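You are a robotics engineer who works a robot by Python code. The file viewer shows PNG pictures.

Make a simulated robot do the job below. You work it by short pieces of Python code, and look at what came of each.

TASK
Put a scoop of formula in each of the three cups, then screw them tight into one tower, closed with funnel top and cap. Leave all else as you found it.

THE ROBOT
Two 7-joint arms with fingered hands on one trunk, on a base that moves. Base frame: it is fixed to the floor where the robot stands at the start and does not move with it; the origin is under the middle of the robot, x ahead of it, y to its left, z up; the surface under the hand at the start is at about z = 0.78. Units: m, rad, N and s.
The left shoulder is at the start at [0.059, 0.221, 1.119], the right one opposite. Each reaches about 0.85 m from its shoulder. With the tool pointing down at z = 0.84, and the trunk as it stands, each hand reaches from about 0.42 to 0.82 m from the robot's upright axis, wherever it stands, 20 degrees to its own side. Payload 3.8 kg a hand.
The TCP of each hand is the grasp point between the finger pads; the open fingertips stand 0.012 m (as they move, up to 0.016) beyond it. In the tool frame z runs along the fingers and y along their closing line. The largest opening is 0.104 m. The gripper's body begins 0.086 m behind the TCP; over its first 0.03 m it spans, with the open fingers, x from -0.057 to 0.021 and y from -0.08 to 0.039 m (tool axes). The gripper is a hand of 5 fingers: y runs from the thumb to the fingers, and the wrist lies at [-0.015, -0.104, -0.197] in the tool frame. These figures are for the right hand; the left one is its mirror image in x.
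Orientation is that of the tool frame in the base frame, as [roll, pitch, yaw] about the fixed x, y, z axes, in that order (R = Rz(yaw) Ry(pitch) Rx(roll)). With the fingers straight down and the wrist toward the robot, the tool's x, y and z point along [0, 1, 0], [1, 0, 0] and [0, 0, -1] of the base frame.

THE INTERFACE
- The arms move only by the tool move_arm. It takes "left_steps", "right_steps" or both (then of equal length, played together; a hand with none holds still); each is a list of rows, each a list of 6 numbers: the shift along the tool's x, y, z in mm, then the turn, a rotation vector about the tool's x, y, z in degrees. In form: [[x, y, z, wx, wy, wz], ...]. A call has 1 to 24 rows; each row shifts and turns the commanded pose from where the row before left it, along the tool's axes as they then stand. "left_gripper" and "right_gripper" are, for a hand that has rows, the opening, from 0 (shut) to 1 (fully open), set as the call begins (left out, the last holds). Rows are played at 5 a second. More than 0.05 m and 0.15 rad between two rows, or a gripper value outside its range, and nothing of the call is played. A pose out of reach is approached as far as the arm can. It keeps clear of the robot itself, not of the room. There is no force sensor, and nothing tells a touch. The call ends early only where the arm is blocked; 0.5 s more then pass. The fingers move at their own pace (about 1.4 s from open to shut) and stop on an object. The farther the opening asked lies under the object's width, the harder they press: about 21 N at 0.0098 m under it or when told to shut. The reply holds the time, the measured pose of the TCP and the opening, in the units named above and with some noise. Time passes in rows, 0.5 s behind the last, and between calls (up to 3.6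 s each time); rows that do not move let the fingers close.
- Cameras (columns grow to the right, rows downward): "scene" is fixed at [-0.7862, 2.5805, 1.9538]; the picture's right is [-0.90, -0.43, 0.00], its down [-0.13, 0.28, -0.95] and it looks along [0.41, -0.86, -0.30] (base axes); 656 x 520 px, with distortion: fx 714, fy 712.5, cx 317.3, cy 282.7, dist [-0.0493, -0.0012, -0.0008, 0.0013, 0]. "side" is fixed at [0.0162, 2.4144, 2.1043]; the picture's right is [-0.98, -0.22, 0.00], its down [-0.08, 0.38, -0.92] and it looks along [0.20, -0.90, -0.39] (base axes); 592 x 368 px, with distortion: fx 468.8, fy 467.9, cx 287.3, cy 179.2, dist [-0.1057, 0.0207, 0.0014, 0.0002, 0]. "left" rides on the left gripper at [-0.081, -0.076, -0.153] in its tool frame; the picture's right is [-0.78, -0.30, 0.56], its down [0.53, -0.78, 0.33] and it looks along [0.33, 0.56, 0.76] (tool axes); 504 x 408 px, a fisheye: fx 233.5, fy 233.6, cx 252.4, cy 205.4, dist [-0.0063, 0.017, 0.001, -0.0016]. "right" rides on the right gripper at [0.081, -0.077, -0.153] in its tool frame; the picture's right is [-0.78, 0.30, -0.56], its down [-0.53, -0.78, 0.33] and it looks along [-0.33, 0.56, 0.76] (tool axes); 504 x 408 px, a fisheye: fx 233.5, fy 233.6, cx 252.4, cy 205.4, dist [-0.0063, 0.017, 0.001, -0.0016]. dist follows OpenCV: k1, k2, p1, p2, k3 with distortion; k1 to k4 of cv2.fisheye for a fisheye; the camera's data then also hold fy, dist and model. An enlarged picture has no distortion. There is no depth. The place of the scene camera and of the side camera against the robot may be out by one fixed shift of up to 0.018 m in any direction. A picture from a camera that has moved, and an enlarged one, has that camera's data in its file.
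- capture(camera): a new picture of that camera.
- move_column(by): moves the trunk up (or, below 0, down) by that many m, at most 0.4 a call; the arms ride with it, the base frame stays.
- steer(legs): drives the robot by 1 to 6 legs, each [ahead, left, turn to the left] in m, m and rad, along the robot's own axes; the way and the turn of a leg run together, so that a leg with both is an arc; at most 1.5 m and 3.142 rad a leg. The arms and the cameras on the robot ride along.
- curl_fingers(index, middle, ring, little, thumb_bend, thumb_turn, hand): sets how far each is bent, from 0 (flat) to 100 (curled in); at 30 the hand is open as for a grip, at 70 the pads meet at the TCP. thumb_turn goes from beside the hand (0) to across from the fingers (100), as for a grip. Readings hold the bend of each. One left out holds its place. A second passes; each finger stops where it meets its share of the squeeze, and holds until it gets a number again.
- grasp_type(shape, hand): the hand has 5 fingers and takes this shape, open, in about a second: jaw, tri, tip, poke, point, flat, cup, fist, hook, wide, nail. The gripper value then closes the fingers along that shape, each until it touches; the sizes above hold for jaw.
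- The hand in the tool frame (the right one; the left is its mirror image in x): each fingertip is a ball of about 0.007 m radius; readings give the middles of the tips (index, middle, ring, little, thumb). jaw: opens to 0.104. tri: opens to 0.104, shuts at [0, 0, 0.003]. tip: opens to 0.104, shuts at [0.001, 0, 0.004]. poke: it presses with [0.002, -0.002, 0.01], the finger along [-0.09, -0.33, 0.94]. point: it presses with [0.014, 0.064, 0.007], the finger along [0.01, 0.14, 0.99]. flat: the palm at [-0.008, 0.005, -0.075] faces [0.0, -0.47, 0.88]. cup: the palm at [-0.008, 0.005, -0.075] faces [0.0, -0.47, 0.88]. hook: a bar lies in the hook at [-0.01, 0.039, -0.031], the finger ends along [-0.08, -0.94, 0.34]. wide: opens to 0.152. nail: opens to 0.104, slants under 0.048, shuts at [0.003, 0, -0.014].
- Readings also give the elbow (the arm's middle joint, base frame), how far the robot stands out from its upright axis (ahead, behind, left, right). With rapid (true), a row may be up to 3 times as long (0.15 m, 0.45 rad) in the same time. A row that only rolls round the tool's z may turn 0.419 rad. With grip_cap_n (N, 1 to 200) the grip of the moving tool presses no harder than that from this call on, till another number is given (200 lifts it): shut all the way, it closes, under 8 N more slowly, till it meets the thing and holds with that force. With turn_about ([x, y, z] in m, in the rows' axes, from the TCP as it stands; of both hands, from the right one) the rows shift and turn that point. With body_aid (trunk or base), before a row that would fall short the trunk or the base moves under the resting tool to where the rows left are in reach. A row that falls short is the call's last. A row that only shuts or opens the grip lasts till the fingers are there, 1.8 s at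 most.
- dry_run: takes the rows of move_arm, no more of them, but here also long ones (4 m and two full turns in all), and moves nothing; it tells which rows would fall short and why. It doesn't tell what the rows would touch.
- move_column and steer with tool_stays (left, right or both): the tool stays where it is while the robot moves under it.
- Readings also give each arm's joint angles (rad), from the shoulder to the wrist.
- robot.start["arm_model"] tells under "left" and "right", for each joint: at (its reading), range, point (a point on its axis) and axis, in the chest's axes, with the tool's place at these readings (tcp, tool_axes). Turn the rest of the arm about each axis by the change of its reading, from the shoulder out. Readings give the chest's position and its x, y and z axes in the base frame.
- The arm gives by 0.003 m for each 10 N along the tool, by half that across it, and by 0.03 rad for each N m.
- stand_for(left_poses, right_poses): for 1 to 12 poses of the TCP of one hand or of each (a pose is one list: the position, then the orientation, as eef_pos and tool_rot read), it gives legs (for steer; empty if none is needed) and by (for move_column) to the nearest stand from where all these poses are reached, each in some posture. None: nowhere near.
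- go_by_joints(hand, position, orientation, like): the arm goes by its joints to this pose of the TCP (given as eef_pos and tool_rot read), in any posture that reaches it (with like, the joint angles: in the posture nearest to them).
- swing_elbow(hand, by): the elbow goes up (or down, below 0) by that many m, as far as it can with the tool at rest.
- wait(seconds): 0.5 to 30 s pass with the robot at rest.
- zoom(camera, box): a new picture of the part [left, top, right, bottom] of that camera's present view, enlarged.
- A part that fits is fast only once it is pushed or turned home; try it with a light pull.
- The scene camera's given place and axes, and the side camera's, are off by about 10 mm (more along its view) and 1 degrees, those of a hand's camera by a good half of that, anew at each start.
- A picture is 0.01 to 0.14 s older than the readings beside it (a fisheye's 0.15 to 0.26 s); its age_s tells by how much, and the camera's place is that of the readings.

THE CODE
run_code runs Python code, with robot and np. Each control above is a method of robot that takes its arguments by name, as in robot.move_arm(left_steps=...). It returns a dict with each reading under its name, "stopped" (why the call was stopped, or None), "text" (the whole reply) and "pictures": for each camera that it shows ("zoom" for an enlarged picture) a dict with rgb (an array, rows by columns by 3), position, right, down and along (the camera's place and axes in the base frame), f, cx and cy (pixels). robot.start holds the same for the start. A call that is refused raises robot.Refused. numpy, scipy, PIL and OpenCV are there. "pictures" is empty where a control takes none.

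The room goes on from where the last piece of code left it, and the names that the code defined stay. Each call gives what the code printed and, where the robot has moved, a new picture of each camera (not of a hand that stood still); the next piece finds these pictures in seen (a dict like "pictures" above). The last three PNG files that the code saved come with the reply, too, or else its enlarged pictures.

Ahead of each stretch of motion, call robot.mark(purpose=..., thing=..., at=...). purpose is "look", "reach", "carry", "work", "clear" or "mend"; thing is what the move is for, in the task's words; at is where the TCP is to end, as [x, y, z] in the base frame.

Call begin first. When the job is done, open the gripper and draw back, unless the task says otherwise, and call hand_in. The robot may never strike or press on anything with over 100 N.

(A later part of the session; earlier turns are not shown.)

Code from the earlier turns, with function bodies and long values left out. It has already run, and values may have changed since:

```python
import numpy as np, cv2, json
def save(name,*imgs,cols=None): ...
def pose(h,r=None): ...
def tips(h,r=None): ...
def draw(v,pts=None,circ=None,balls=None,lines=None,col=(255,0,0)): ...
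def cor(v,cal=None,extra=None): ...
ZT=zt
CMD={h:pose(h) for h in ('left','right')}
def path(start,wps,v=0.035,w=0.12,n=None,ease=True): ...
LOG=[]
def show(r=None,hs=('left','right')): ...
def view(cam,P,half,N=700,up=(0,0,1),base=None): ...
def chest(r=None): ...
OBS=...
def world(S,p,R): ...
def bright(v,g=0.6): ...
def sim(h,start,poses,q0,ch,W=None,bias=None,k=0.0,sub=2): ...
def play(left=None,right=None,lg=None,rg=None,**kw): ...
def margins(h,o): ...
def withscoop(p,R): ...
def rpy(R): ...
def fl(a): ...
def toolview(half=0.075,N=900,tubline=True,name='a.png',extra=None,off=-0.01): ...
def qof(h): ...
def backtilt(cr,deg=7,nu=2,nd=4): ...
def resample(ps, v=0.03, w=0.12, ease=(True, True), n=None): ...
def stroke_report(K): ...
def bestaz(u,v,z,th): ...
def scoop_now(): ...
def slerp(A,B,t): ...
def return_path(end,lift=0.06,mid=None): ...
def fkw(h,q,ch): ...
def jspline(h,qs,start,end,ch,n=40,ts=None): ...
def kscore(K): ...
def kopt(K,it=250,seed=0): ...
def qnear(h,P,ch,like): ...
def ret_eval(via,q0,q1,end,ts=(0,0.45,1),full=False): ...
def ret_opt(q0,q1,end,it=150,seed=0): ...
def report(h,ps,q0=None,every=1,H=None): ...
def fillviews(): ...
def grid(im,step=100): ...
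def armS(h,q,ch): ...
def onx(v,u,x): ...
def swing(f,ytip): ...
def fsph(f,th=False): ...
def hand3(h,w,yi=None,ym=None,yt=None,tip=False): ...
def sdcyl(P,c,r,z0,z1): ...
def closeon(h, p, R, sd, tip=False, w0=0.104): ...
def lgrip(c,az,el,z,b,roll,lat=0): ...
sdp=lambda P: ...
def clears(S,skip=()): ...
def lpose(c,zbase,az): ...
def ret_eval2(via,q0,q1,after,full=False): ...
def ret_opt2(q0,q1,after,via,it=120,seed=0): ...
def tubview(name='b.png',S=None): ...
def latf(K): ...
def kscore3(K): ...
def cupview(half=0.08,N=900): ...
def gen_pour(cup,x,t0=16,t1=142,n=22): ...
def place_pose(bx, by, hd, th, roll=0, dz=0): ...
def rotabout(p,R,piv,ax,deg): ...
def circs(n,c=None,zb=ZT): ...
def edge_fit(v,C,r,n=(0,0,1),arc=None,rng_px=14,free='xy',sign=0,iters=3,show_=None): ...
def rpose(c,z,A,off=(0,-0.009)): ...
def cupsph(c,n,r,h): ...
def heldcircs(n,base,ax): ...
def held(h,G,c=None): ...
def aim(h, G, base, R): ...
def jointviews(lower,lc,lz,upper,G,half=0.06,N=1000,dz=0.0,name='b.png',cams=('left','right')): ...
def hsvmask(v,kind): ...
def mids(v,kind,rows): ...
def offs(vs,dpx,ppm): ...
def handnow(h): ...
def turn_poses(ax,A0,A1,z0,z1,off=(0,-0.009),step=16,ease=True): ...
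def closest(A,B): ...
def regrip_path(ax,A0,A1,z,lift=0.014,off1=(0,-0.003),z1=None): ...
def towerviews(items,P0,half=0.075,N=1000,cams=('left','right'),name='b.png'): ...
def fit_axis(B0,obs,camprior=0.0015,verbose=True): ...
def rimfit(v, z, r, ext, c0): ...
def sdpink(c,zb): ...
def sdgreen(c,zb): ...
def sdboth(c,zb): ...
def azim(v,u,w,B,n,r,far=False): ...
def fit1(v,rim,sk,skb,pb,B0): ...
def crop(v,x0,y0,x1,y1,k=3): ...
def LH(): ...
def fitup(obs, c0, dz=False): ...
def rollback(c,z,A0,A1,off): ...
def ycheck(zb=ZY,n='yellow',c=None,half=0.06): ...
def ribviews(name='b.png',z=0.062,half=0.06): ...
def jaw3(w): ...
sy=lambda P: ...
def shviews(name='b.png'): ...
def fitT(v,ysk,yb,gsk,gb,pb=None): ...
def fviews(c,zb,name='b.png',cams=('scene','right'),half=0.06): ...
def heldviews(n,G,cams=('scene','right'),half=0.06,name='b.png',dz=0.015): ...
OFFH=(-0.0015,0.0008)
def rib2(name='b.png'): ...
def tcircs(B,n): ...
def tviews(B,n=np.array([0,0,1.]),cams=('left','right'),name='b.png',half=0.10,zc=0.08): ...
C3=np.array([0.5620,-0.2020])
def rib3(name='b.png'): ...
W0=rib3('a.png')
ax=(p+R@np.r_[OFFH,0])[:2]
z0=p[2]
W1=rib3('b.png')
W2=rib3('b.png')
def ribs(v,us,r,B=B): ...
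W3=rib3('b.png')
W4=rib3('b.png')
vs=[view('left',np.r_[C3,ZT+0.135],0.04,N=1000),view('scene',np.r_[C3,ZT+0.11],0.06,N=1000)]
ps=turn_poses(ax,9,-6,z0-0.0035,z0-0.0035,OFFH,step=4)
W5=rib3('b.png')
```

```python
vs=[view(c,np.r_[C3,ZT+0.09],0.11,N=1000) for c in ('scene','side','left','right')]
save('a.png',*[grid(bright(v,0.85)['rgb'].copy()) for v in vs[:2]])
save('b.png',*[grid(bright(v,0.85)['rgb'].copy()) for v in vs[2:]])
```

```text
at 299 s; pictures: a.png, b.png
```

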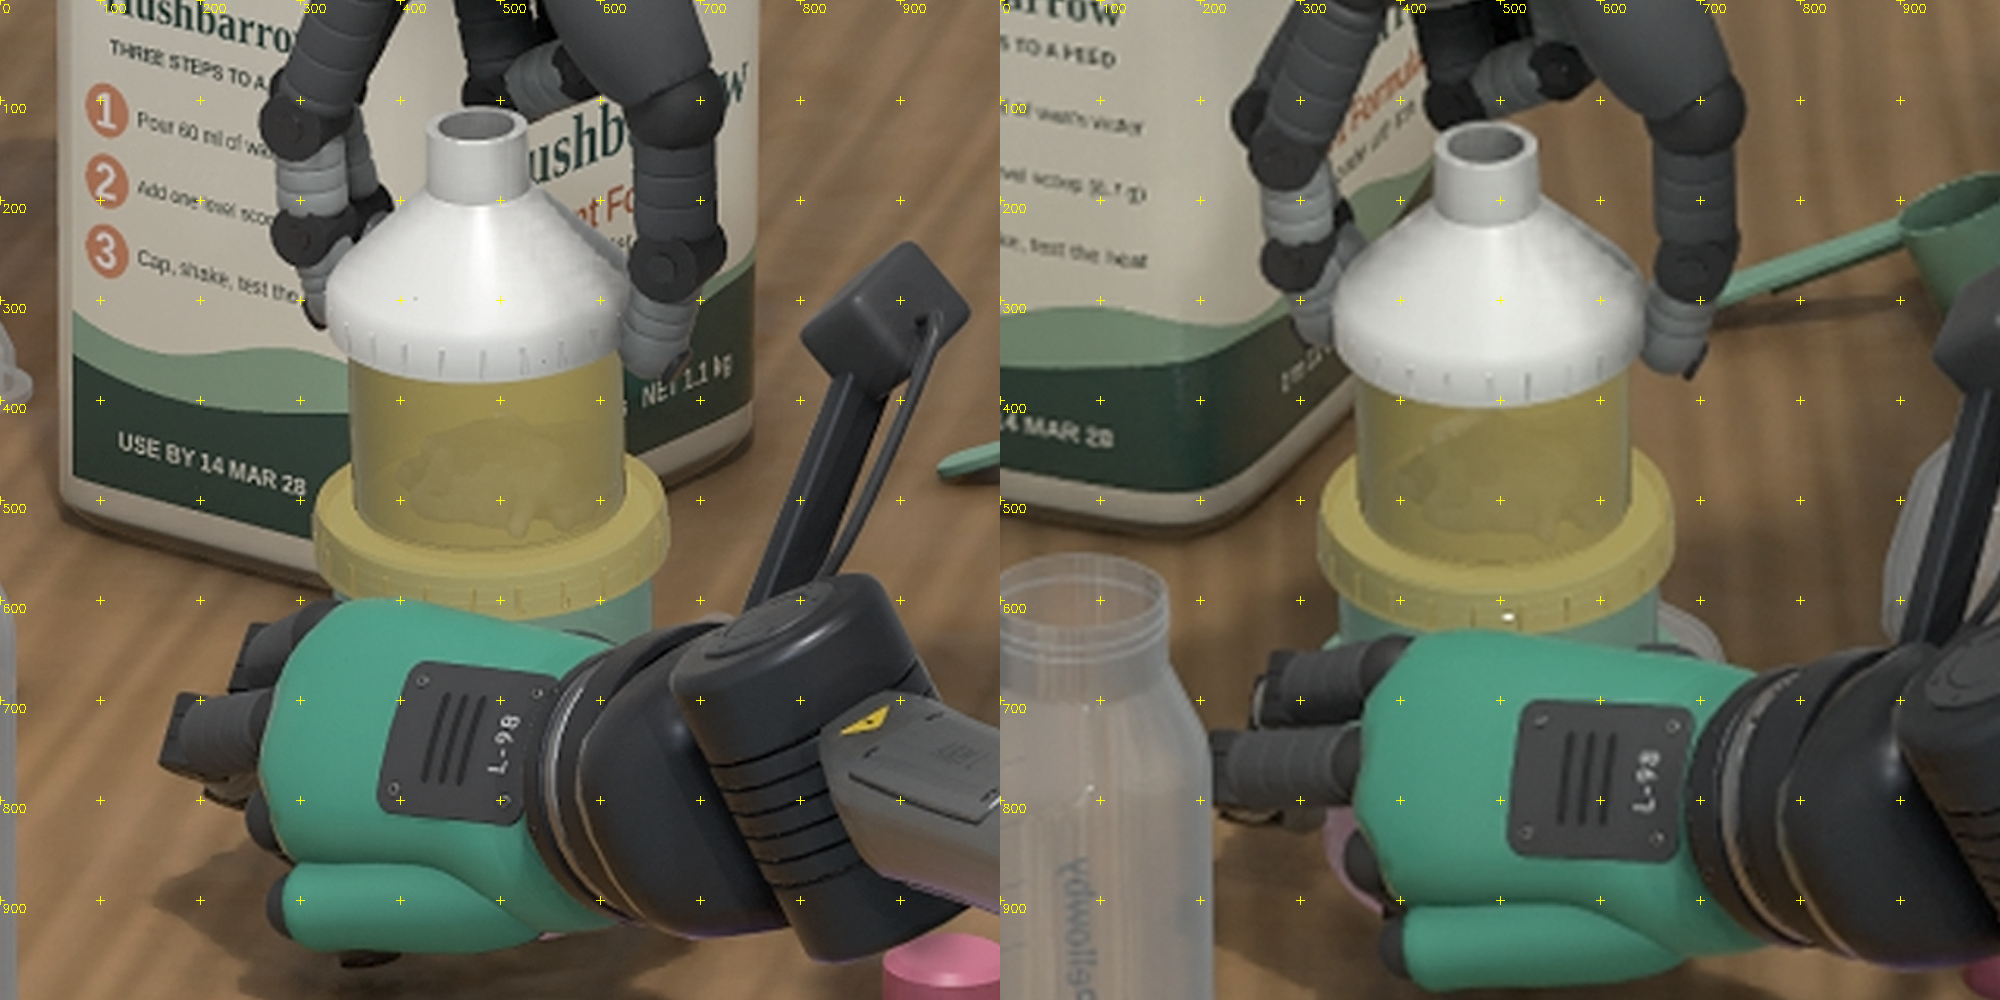

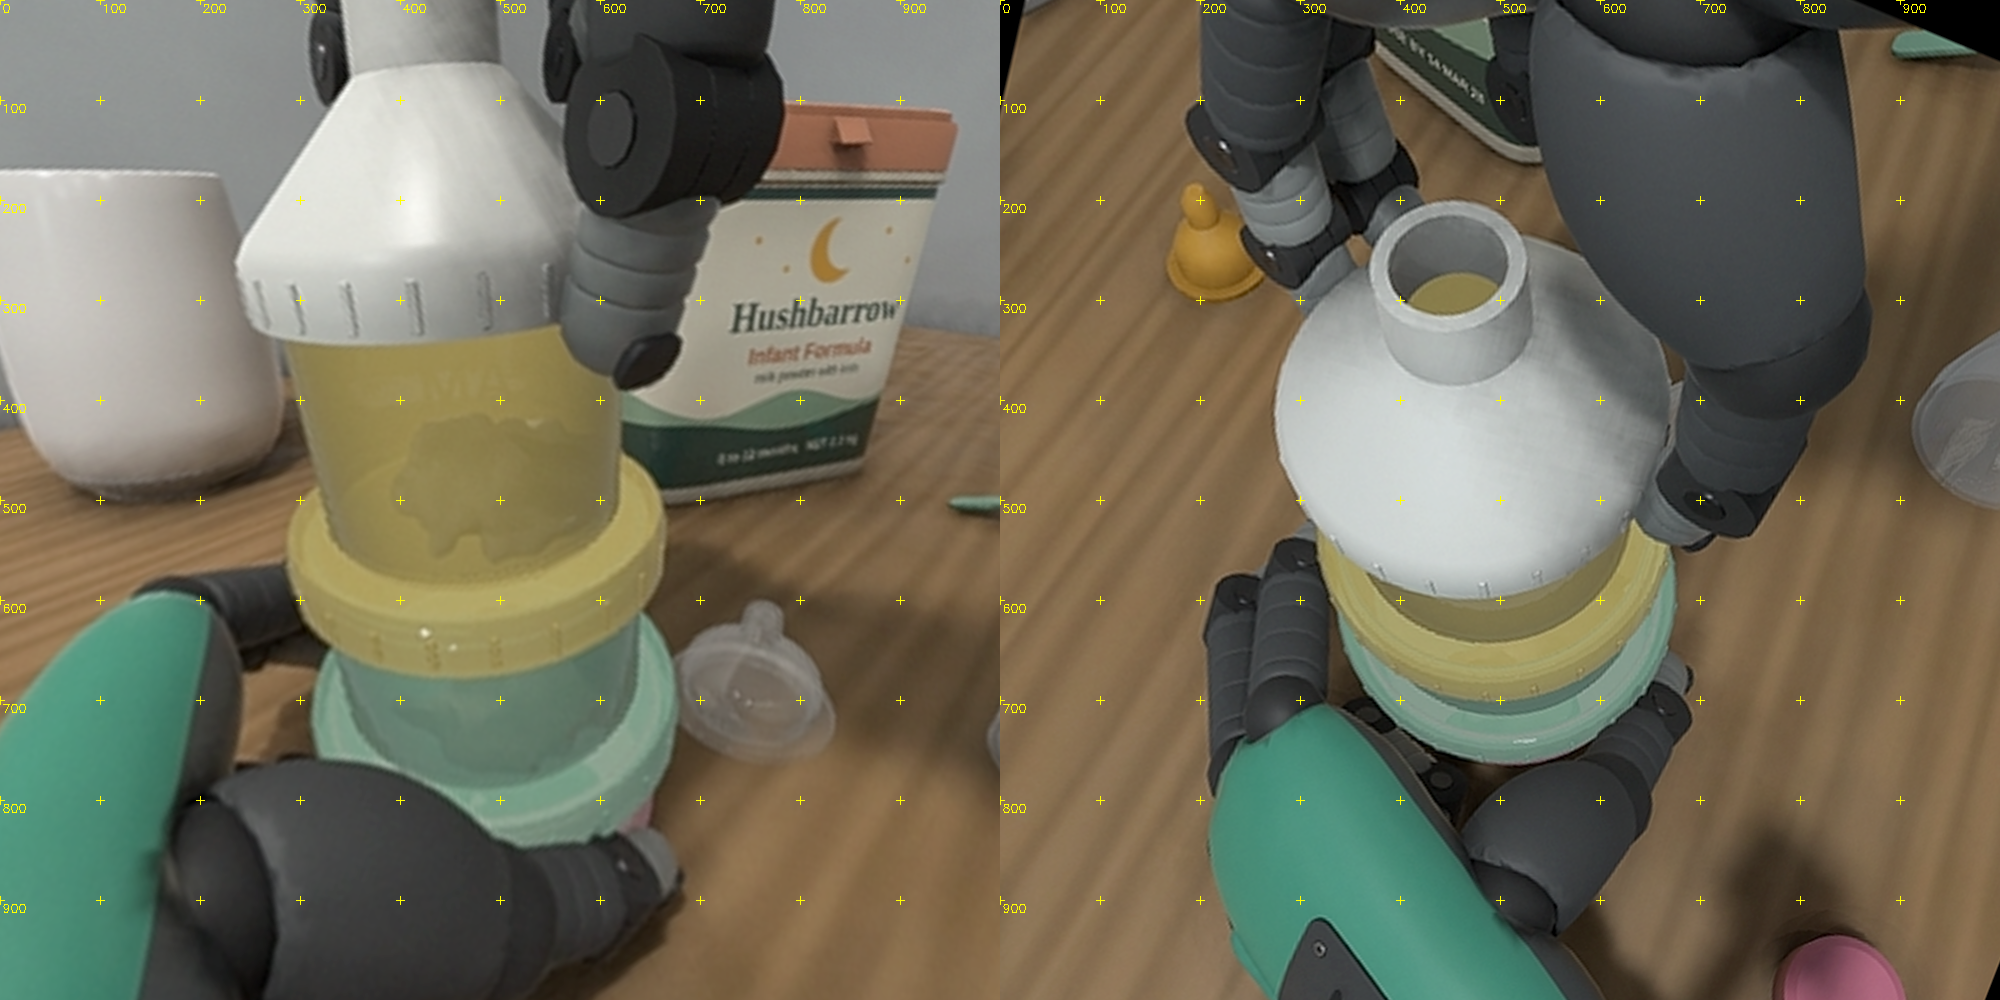

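```python
obs=[(vs[0],0.177,0.0111,[425,527,None,None]),(vs[0],0.137,0.0342,[326,None,None,None]),(vs[0],0.1325,0.0342,[None,None,None,382]),(vs[0],0.085,0.039,[313,669,None,None]),
     (vs[1],0.177,0.0111,[434,538,None,None]),(vs[1],0.137,0.0342,[333,646,None,None]),(vs[1],0.085,0.039,[317,674,None,None]),
     (vs[2],0.138,0.0342,[237,None,None,None]),(vs[2],0.1325,0.0342,[None,None,None,345]),(vs[2],0.086,0.039,[287,667,None,None]),(vs[2],0.0788,0.039,[None,None,None,677]),(vs[2],0.038,0.044,[311,678,None,None]),
     (vs[3],0.177,0.0111,[370,528,201,332]),(vs[3],0.138,0.0342,[274,671,None,None]),(vs[3],0.1325,0.0342,[None,None,None,599]),(vs[3],0.0788,0.039,[None,None,None,701]),(vs[3],0.031,0.044,[None,None,None,763]),(vs[3],0.038,0.044,[None,675,None,None])]
B5,n5=fit_axis(np.r_[C3,ZT],obs)
def ribs2(v,us,r,B,n): return [azim(v,u,w,B,n,r) for u,w in us]
print('L funnel',ribs2(W5[0],[(246,251),(356,247),(475,236)],0.0345,B5,n5),'yellow',ribs2(W5[0],[(286,833),(385,848),(494,843),(600,819)],0.0393,B5,n5))
print('R funnel',ribs2(W5[1],[(375,638),(470,642),(568,622)],0.0345,B5,n5))
print('R yellow',ribs2(W5[1],[(390,824),(475,836),(564,826)],0.0393,B5,n5))
print('R green',ribs2(W5[1],[(467,946),(552,947),(633,925)],0.0443,B5,n5))
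for h in (0.0,0.02,0.137,0.177): print(h,B5+h*n5)
print(np.mean([pose('right',robot.capture(camera='right'))[0] for i in range(3)],0) if False else '')
```

```text
res [ 0.2  0.3  0.  -0.   0.1 -0.5  0.5 -0.2 -0.   0.6  0.1 -0.9 -1.  -0.2 -0.6 -0.9  0.   2.5  0.  -0.   0.  -0.3 -0.3  0.9 -0.3 -0.6  0.   1.4 -0.8] cam [ 0.2  0.2 -0.1  0.9  0.2  0.  -1.5  1.4 -0.3  0.3 -1.8  0.4]
base [ 0.5611 -0.2041  0.7839] lean deg [-0.2  5.6]
L funnel [(130.9, 136.4), (145.6, 136.3), (160.6, 136.3)] yellow [(124.3, 81.3), (139.5, 81.4), (154.4, 81.5), (169.5, 81.4)]
R funnel [(118.0, 143.4), (131.6, 142.3), (146.1, 141.5)]
R yellow [(112.9, 93.4), (126.4, 91.5), (140.8, 90.1)]
R green [(121.5, 52.0), (135.5, 47.9), (149.8, 45.5)]
0.0 [ 0.5611 -0.2041  0.7839]
0.02 [ 0.561  -0.2022  0.8038]
0.137 [ 0.5607 -0.1908  0.9202]
0.177 [ 0.5606 -0.1869  0.96  ]
at 299 s; pictures: none, as the robot has not moved
```

```python
p,R=CMD['right']
tg=(p+np.array([0.0005,-0.0125,-0.001]),R)
ps=path(CMD['right'],[tg],n=4)
robot.mark(purpose='mend',thing='tower (set upright)',at=[float(x) for x in tg[0]])
r=play(right=ps); show()
print(tips('left')); print(tips('right'))
vs=[view(c,np.r_[C3,ZT+0.09],0.11,N=1000) for c in ('scene','side','left','right')]
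save('a.png',*[grid(bright(v,0.85)['rgb'].copy()) for v in vs[:2]])
save('b.png',*[grid(bright(v,0.85)['rgb'].copy()) for v in vs[2:]])
```

```text
t 299.9 stopped None chest [0.0974, -0.2101, 1.2302]
left [ 0.5629 -0.2007  0.8024] err mm [-0.2 -1.7  0.9] deg [-0.1  0.3 -0. ] w 0.0788 bend [41.0, 44.0, 100.0, 100.0, 37.0, 99.0] q [0.192, 0.656, -0.894, 1.752, -0.627, -0.291, 2.306] elbow [0.197, 0.169, 0.9868]
right [ 0.5605 -0.2127  0.9137] err mm [ 0.2 -3.8 -1.8] deg [-0.2  0.2  0.1] w 0.058 bend [46.0, 49.0, 100.0, 100.0, 48.0, 99.0] q [1.375, 0.443, -1.656, 1.92, 0.635, -1.499, 1.639] elbow [0.3973, -0.5363, 1.1507]
[[ 0.6072 -0.1984  0.813 ]
 [ 0.6032 -0.1894  0.7987]
 [ 0.5408 -0.1347  0.8169]
 [ 0.5393 -0.1243  0.8095]
 [ 0.5169 -0.2144  0.7942]]
[[ 0.5992 -0.2086  0.91  ]
 [ 0.5939 -0.2261  0.9095]
 [ 0.5542 -0.2385  0.9788]
 [ 0.5515 -0.2485  0.9847]
 [ 0.5226 -0.2079  0.9109]]
at 300 s; pictures: scene, right, side, a.png, b.png
```

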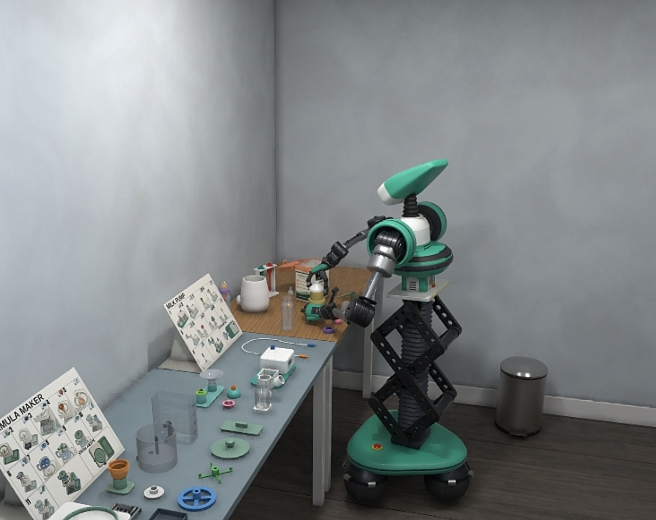

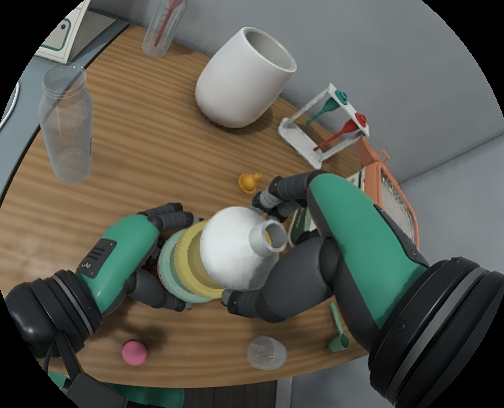

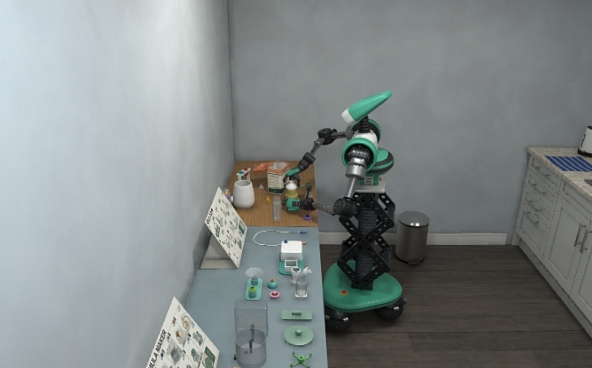

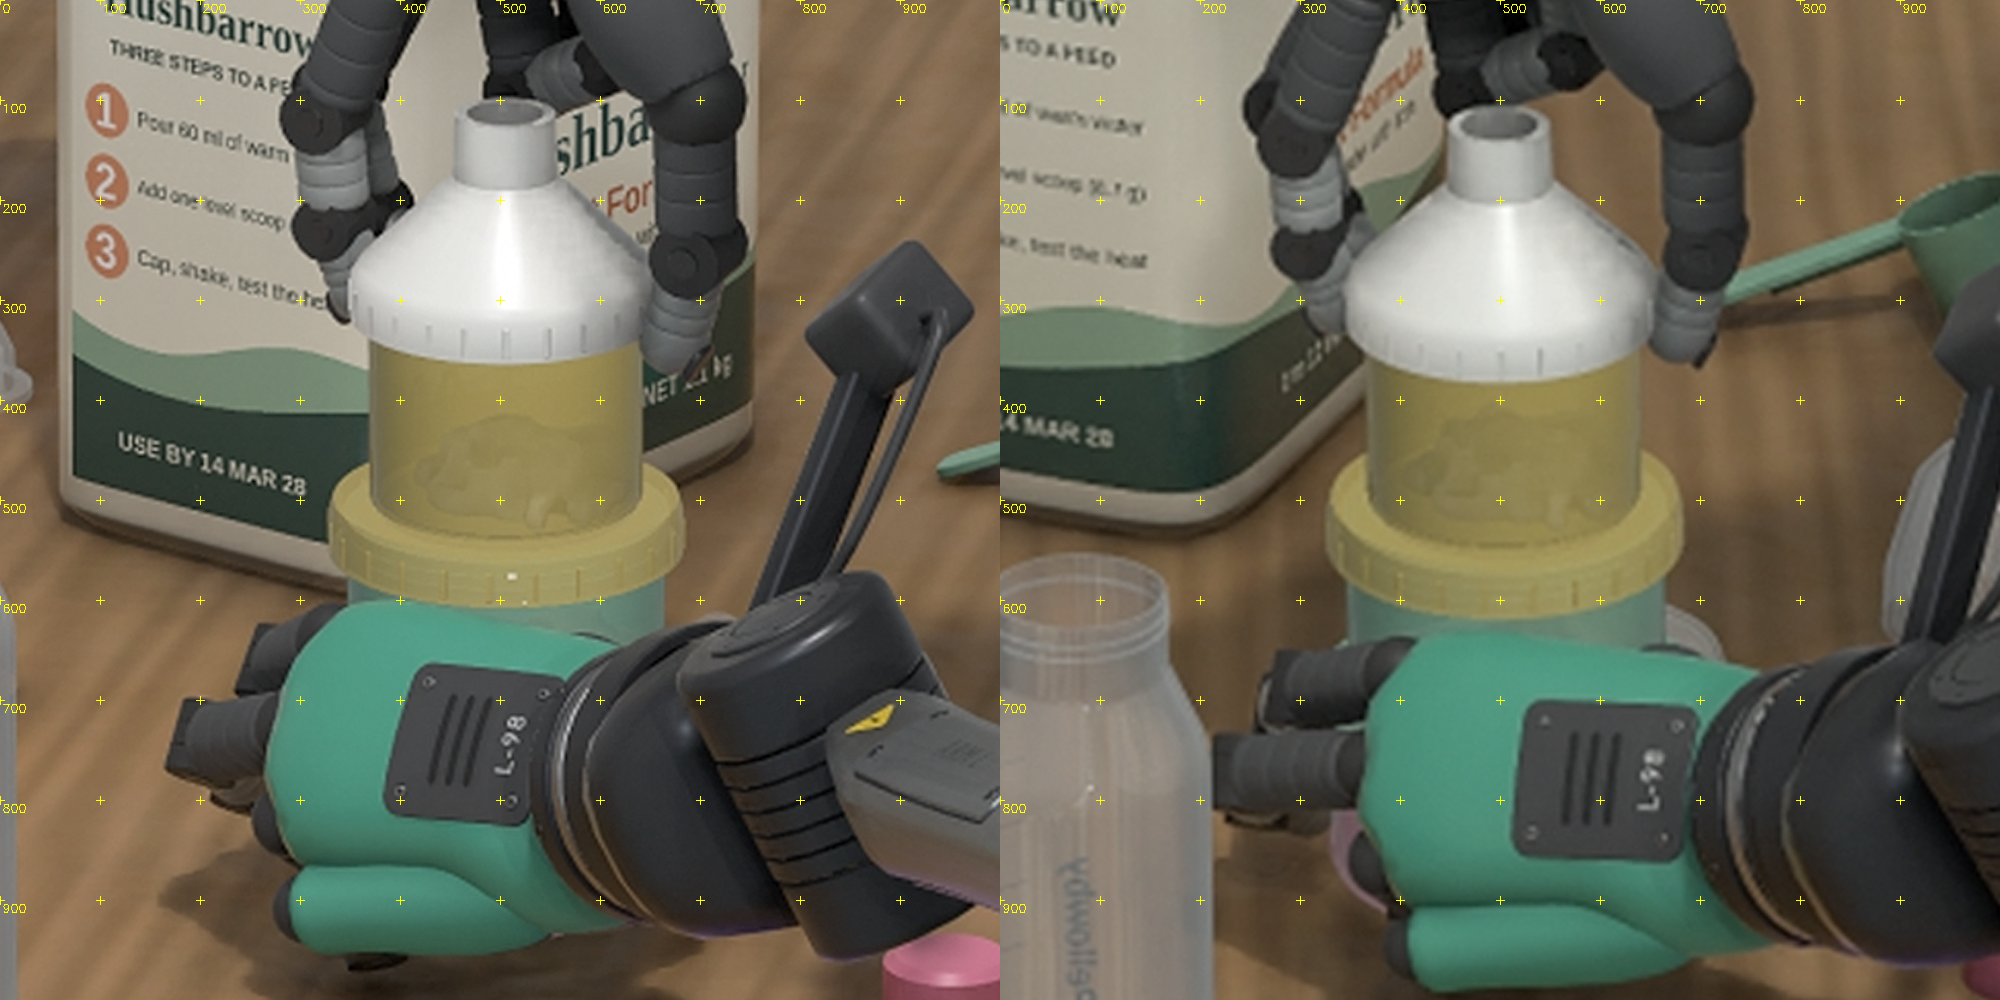

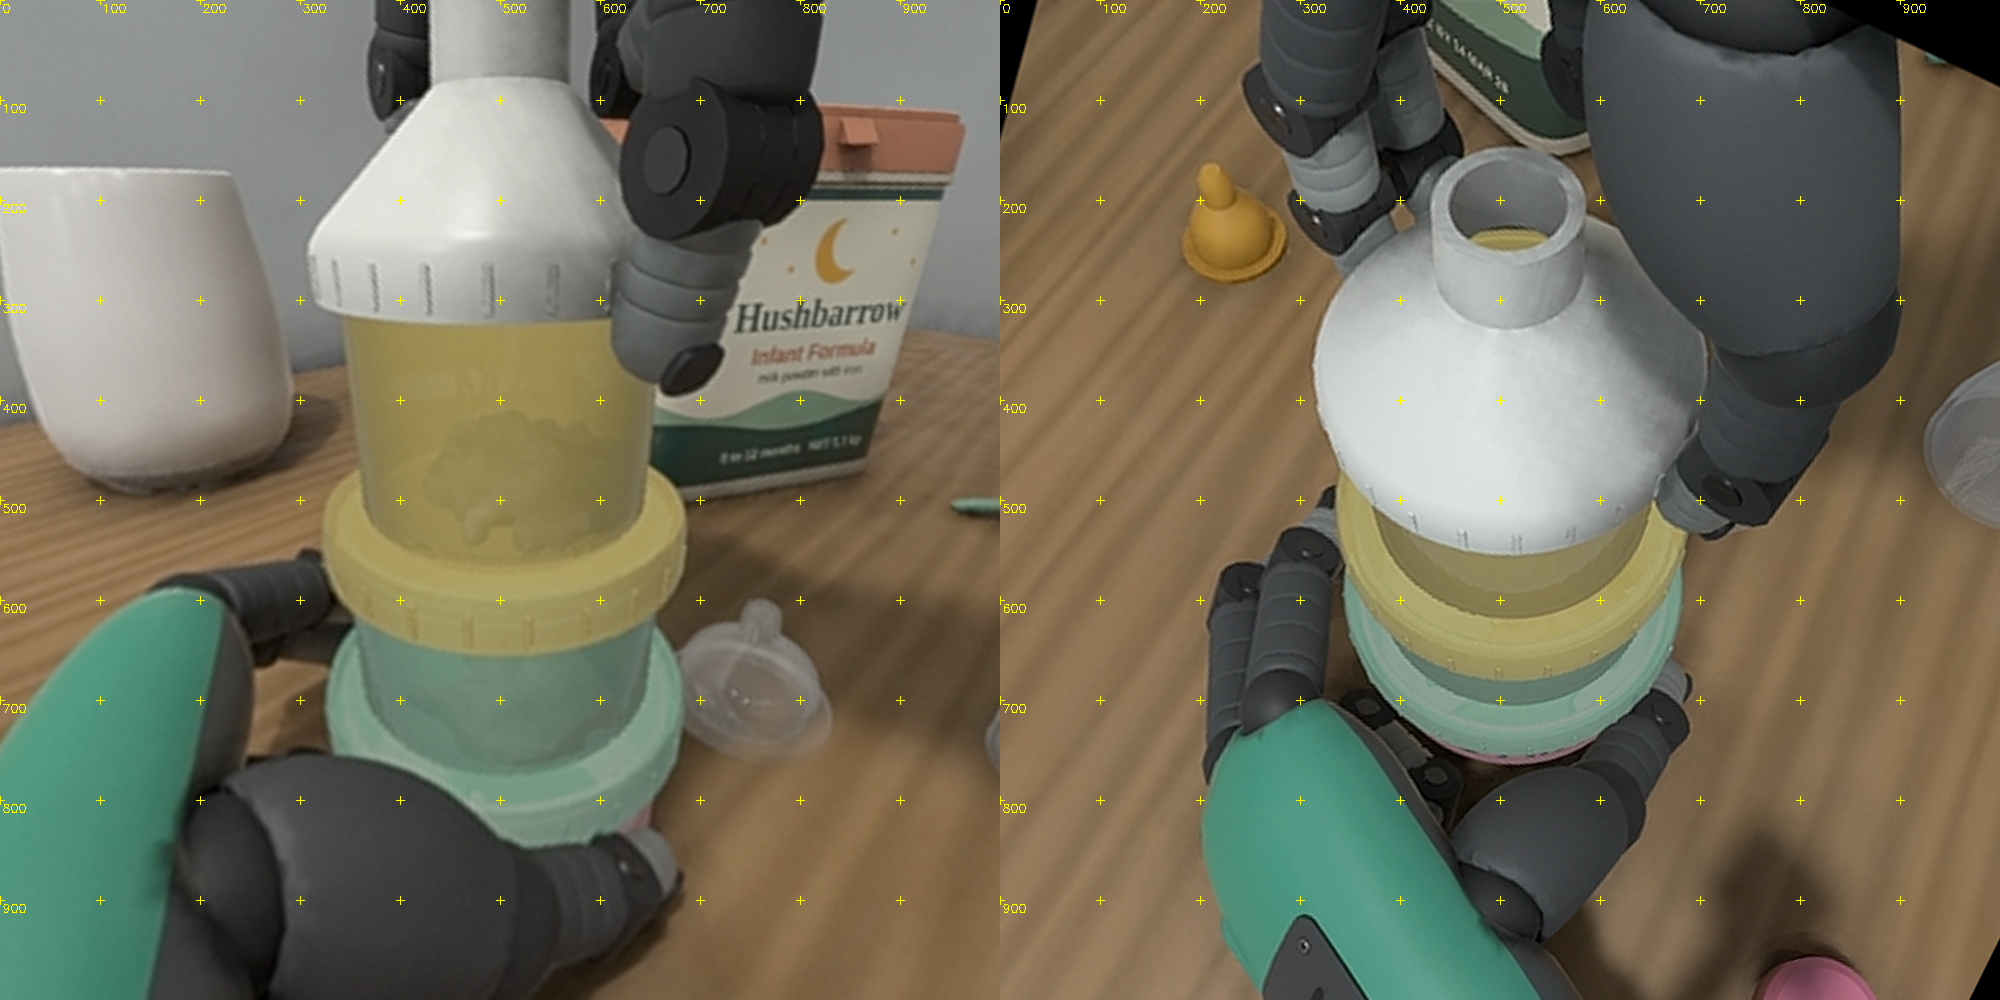

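```python
print(list(OBS.keys()))
a=np.radians(140); v=view('right',np.r_[C3+0.04*np.array([np.cos(a),np.sin(a)]),ZT+0.025],0.035,N=1000)
a=np.radians(215); v2=view('left',np.r_[C3+0.04*np.array([np.cos(a),np.sin(a)]),ZT+0.025],0.035,N=1000)
save('a.png',grid(bright(v,0.7)['rgb'].copy()),grid(bright(v2,0.7)['rgb'].copy()))
```

```text
['table', 'bottle', 'warmer', 'med', 'poster', 'rack', 'tub', 'lid', 'purple', 'teat1', 'teat2', 'teat3', 'pump', 'cap', 'scoop']
at 300 s; pictures: a.png
```

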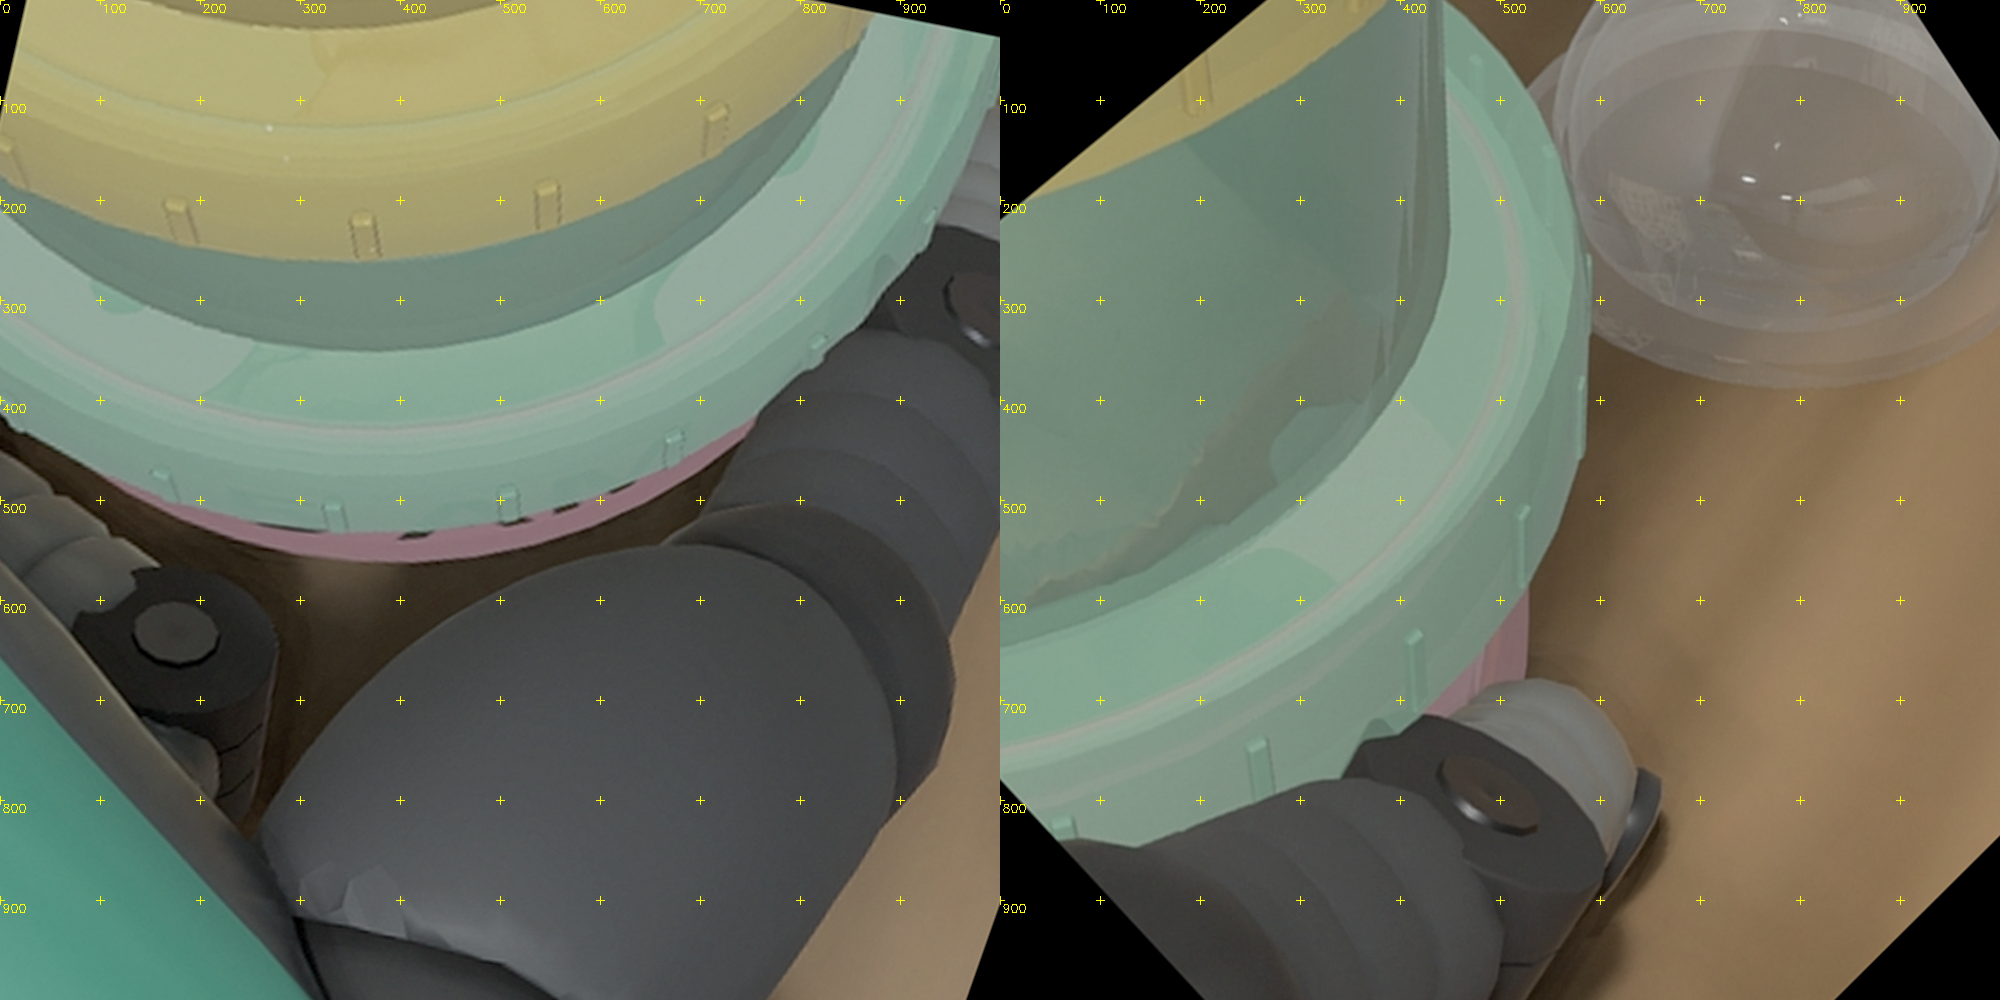

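```python
ims=[]
for W in (W1,W2,W3,W4):
    im=bright(W[1],0.7)['rgb'][880:1000,300:700]; im=cv2.resize(im,None,fx=4,fy=4,interpolation=cv2.INTER_CUBIC); ims.append(grid(im))
save('a.png',*ims,cols=1)
```

```text
at 300 s; pictures: a.png
```

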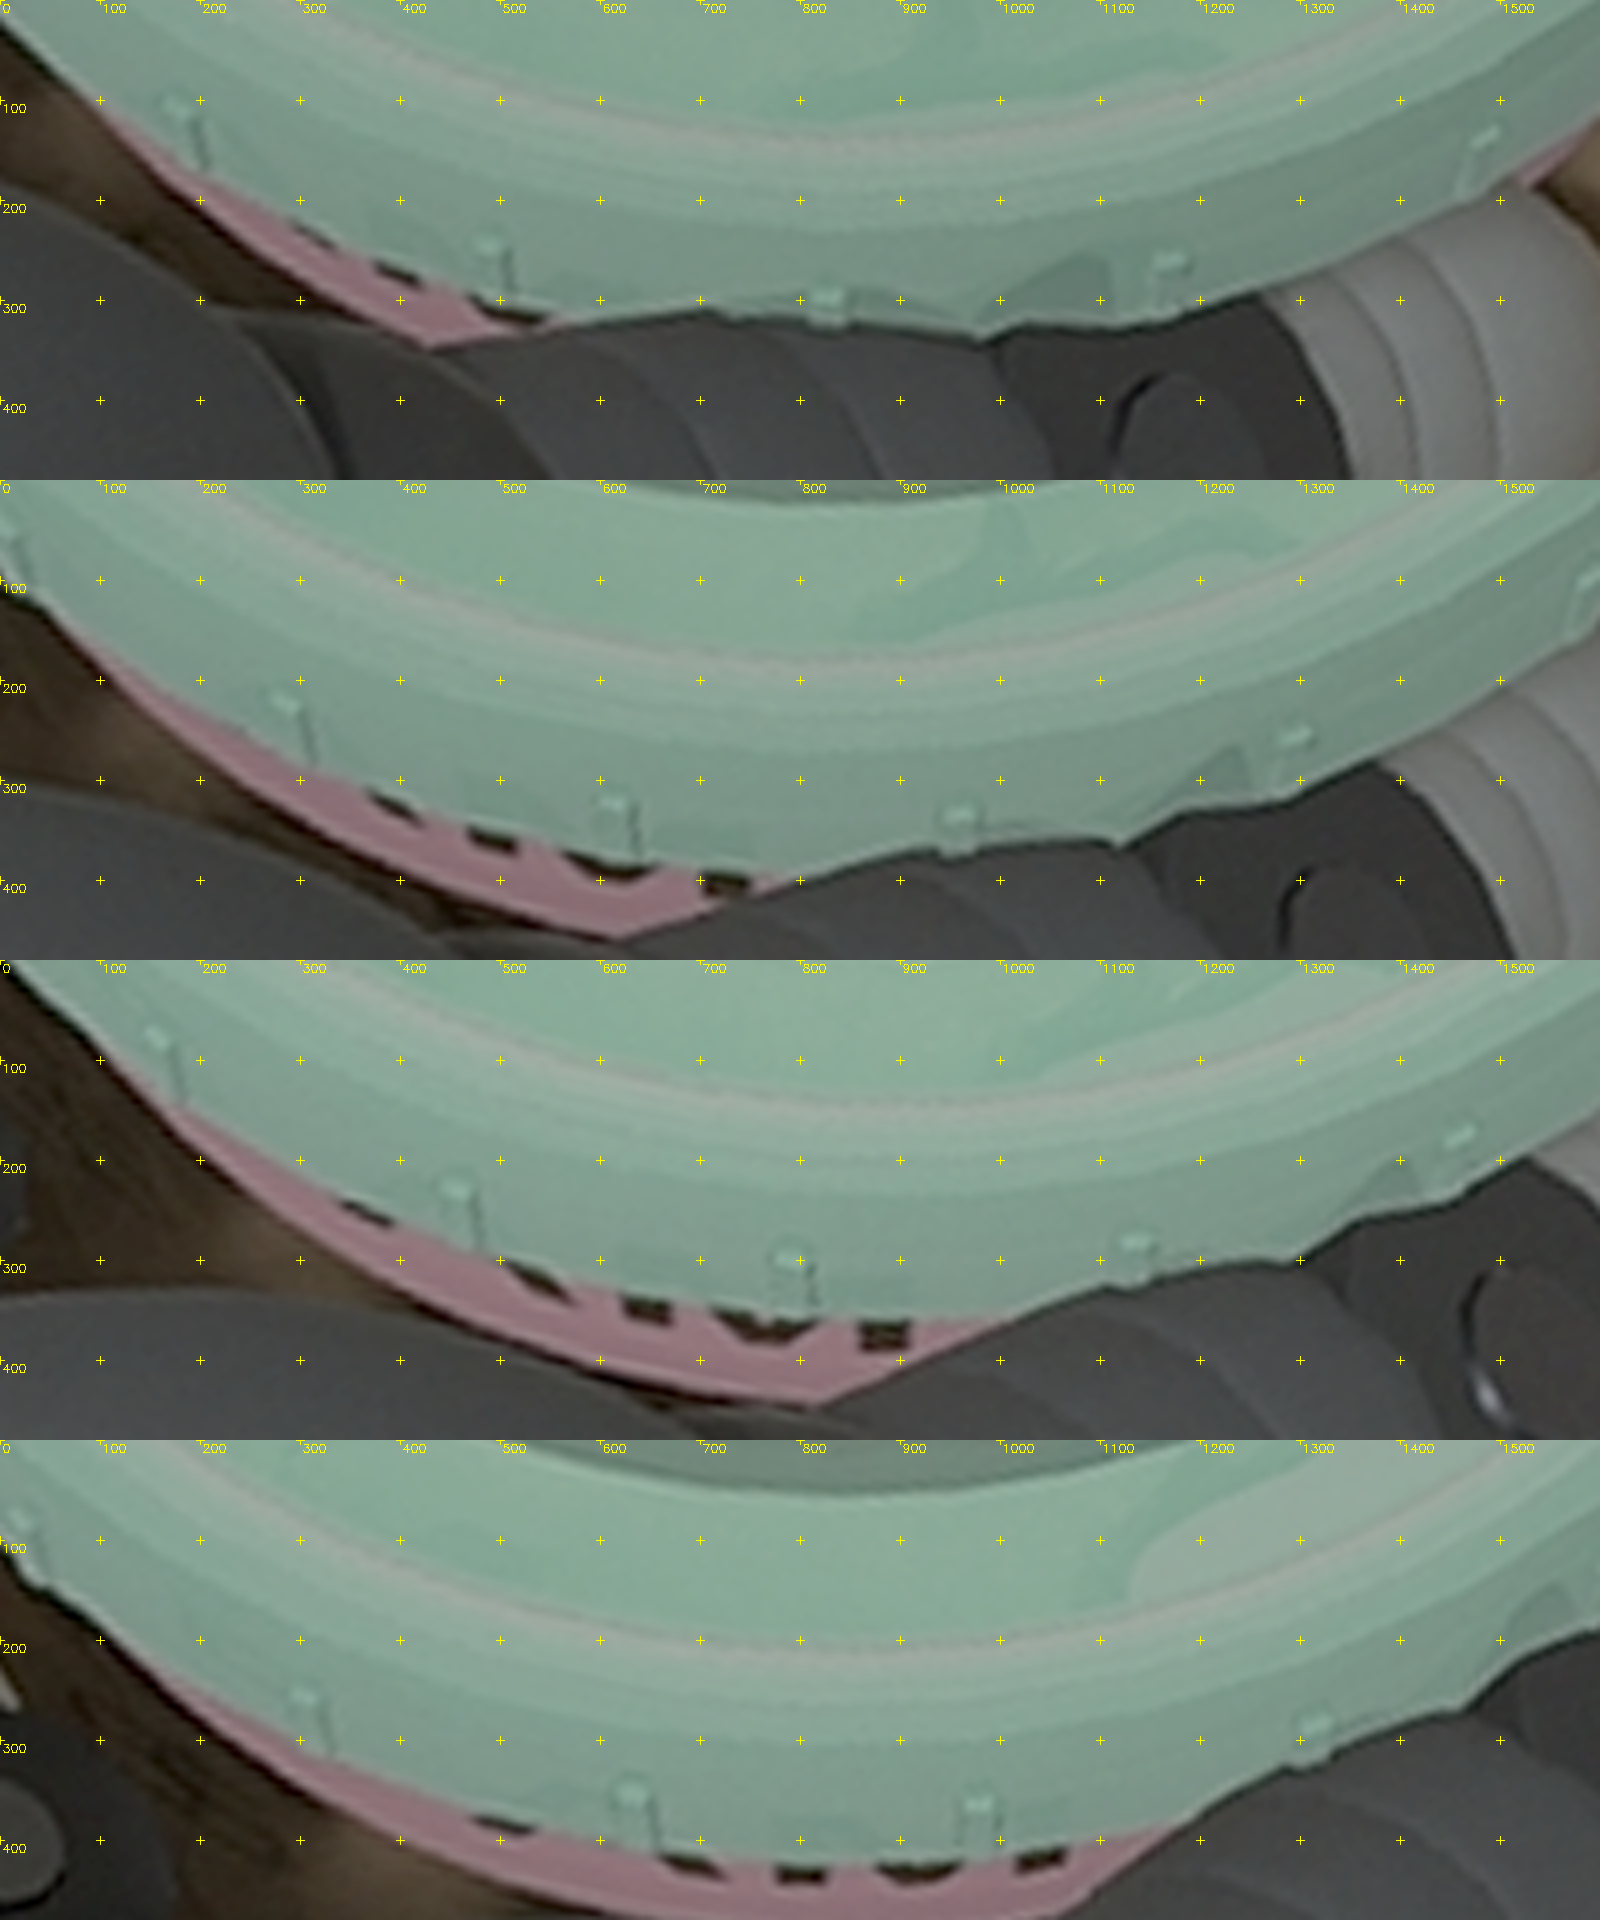

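```python
obs=[(vs[0],0.177,0.0111,[454,556,None,None]),(vs[0],0.137,0.0342,[348,None,None,None]),(vs[0],0.1325,0.0342,[None,None,None,362]),(vs[0],0.085,0.039,[329,685,None,None]),
     (vs[1],0.177,0.0111,[448,551,None,None]),(vs[1],0.137,0.0342,[344,657,None,None]),(vs[1],0.085,0.039,[327,684,None,None]),
     (vs[2],0.138,0.0342,[308,None,None,None]),(vs[2],0.1325,0.0342,[None,None,None,324]),(vs[2],0.086,0.039,[323,686,None,None]),(vs[2],0.0788,0.039,[None,None,None,655]),(vs[2],0.038,0.044,[326,683,None,None]),(vs[2],0.170,0.0111,[429,571,None,None]),
     (vs[3],0.177,0.0111,[430,586,150,264]),(vs[3],0.138,0.0342,[315,707,None,None]),(vs[3],0.1325,0.0342,[None,None,None,553]),(vs[3],0.0788,0.039,[None,None,None,680]),(vs[3],0.031,0.044,[None,None,None,757]),(vs[3],0.038,0.044,[344,683,None,None])]
B6,n6=fit_axis(np.r_[C3,ZT],obs)
print('top',B6+0.137*n6)
ch=chest(); q0=qof('right')
ps=[rpose(ax,0.935,A,OFFH) for A in np.arange(-6,125,5)]
o=sim('right',None,ps,q0,ch); m=margins('right',o); L=LH()
for A,P,oo,mm in list(zip(np.arange(-6,125,5),ps,o,m))[::2]:
    S=world(hand3('right',0.08),*P); print(A,np.round(oo[:7],2),round(mm.min(),2),clears(S),closest(S,L),clears(armS('right',oo[:7],ch))[0])
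# tracking errors seen at various A
for r in LOG[-60:]:
    pass
v=view('left',np.r_[C3,ZT+0.15],0.04,N=1000); w=cor(v)
prof=[(0.0342,0.1325),(0.0342,0.1435),(0.0111,0.164),(0.0111,0.177)]
d=np.r_[C3,0]-np.r_[w['position'][:2],0]; d/=np.linalg.norm(d); t=np.array([-d[1],d[0],0])
save('a.png',grid(draw(w,lines=[np.array([B6+h*n6+r_*t for r_,h in prof])])))
```

```text
res [-0.3 -0.4  0.7 -0.2  0.4 -0.4 -0.3 -0.8  0.6  0.6  0.8 -0.7  0.3 -0.1 -1.1  0.3  0.   0.5  0.4  0.8 -1.1  0.5  0.5 -0.7  1.1  0.3 -0.3  0.1 -0.4  0.1 -0.2
 -0.9] cam [-0.2  0.4 -1.   0.2  0.2  0.1  0.4  0.5 -0.9 -0.4 -1.1  1.9]
base [ 0.5594 -0.2031  0.7822] lean deg [0.8 0.1]
top [ 0.5613 -0.2028  0.9192]
-6 [ 1.4   0.4  -1.63  1.91  0.67 -1.54  1.64] 0.47 [('teat1', 122), ('tub', 135), ('table', 144)] (53, 65, 98) ('tub', 231)
4 [ 1.41  0.46 -1.64  1.94  0.68 -1.41  1.49] 0.57 [('teat1', 123), ('tub', 133), ('bottle', 140)] (59, 65, 98) ('tub', 240)
14 [ 1.43  0.52 -1.65  1.96  0.71 -1.27  1.33] 0.55 [('teat1', 119), ('bottle', 131), ('tub', 132)] (66, 65, 98) ('tub', 238)
24 [ 1.44  0.56 -1.66  1.97  0.76 -1.14  1.15] 0.55 [('teat1', 116), ('bottle', 124), ('tub', 133)] (65, 13, 70) ('tub', 230)
34 [ 1.46  0.6  -1.67  1.95  0.85 -1.01  0.94] 0.56 [('teat1', 112), ('bottle', 118), ('tub', 136)] (60, 13, 70) ('tub', 219)
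44 [ 1.48  0.63 -1.69  1.93  0.98 -0.89  0.7 ] 0.59 [('teat1', 109), ('bottle', 113), ('tub', 140)] (56, 13, 70) ('tub', 206)
54 [ 1.5   0.64 -1.7   1.88  1.15 -0.8   0.42] 0.63 [('teat1', 107), ('bottle', 110), ('teat2', 140)] (54, 13, 70) ('tub', 193)
64 [ 1.51  0.63 -1.7   1.82  1.36 -0.75  0.1 ] 0.69 [('teat1', 106), ('bottle', 107), ('teat2', 139)] (52, 13, 70) ('tub', 181)
74 [ 1.5   0.62 -1.68  1.76  1.56 -0.77 -0.23] 0.76 [('bottle', 103), ('teat1', 105), ('teat2', 140)] (51, 13, 70) ('tub', 170)
84 [ 1.47  0.59 -1.64  1.68  1.73 -0.84 -0.52] 0.84 [('bottle', 103), ('teat1', 105), ('tub', 139)] (52, 13, 71) ('tub', 160)
94 [ 1.44  0.55 -1.6   1.59  1.84 -0.95 -0.78] 0.92 [('bottle', 104), ('teat1', 105), ('tub', 135)] (52, 27, 70) ('tub', 153)
104 [ 1.43  0.5  -1.56  1.5   1.93 -1.06 -1.  ] 0.9 [('teat1', 106), ('bottle', 108), ('tub', 129)] (52, 27, 71) ('tub', 149)
114 [ 1.42  0.44 -1.54  1.4   1.99 -1.18 -1.2 ] 0.82 [('teat1', 107), ('bottle', 114), ('tub', 126)] (53, 27, 71) ('tub', 147)
124 [ 1.42  0.37 -1.53  1.3   2.02 -1.31 -1.37] 0.7 [('teat1', 110), ('bottle', 122), ('tub', 124)] (54, 9, 98) ('tub', 147)
at 300 s; pictures: a.png
```

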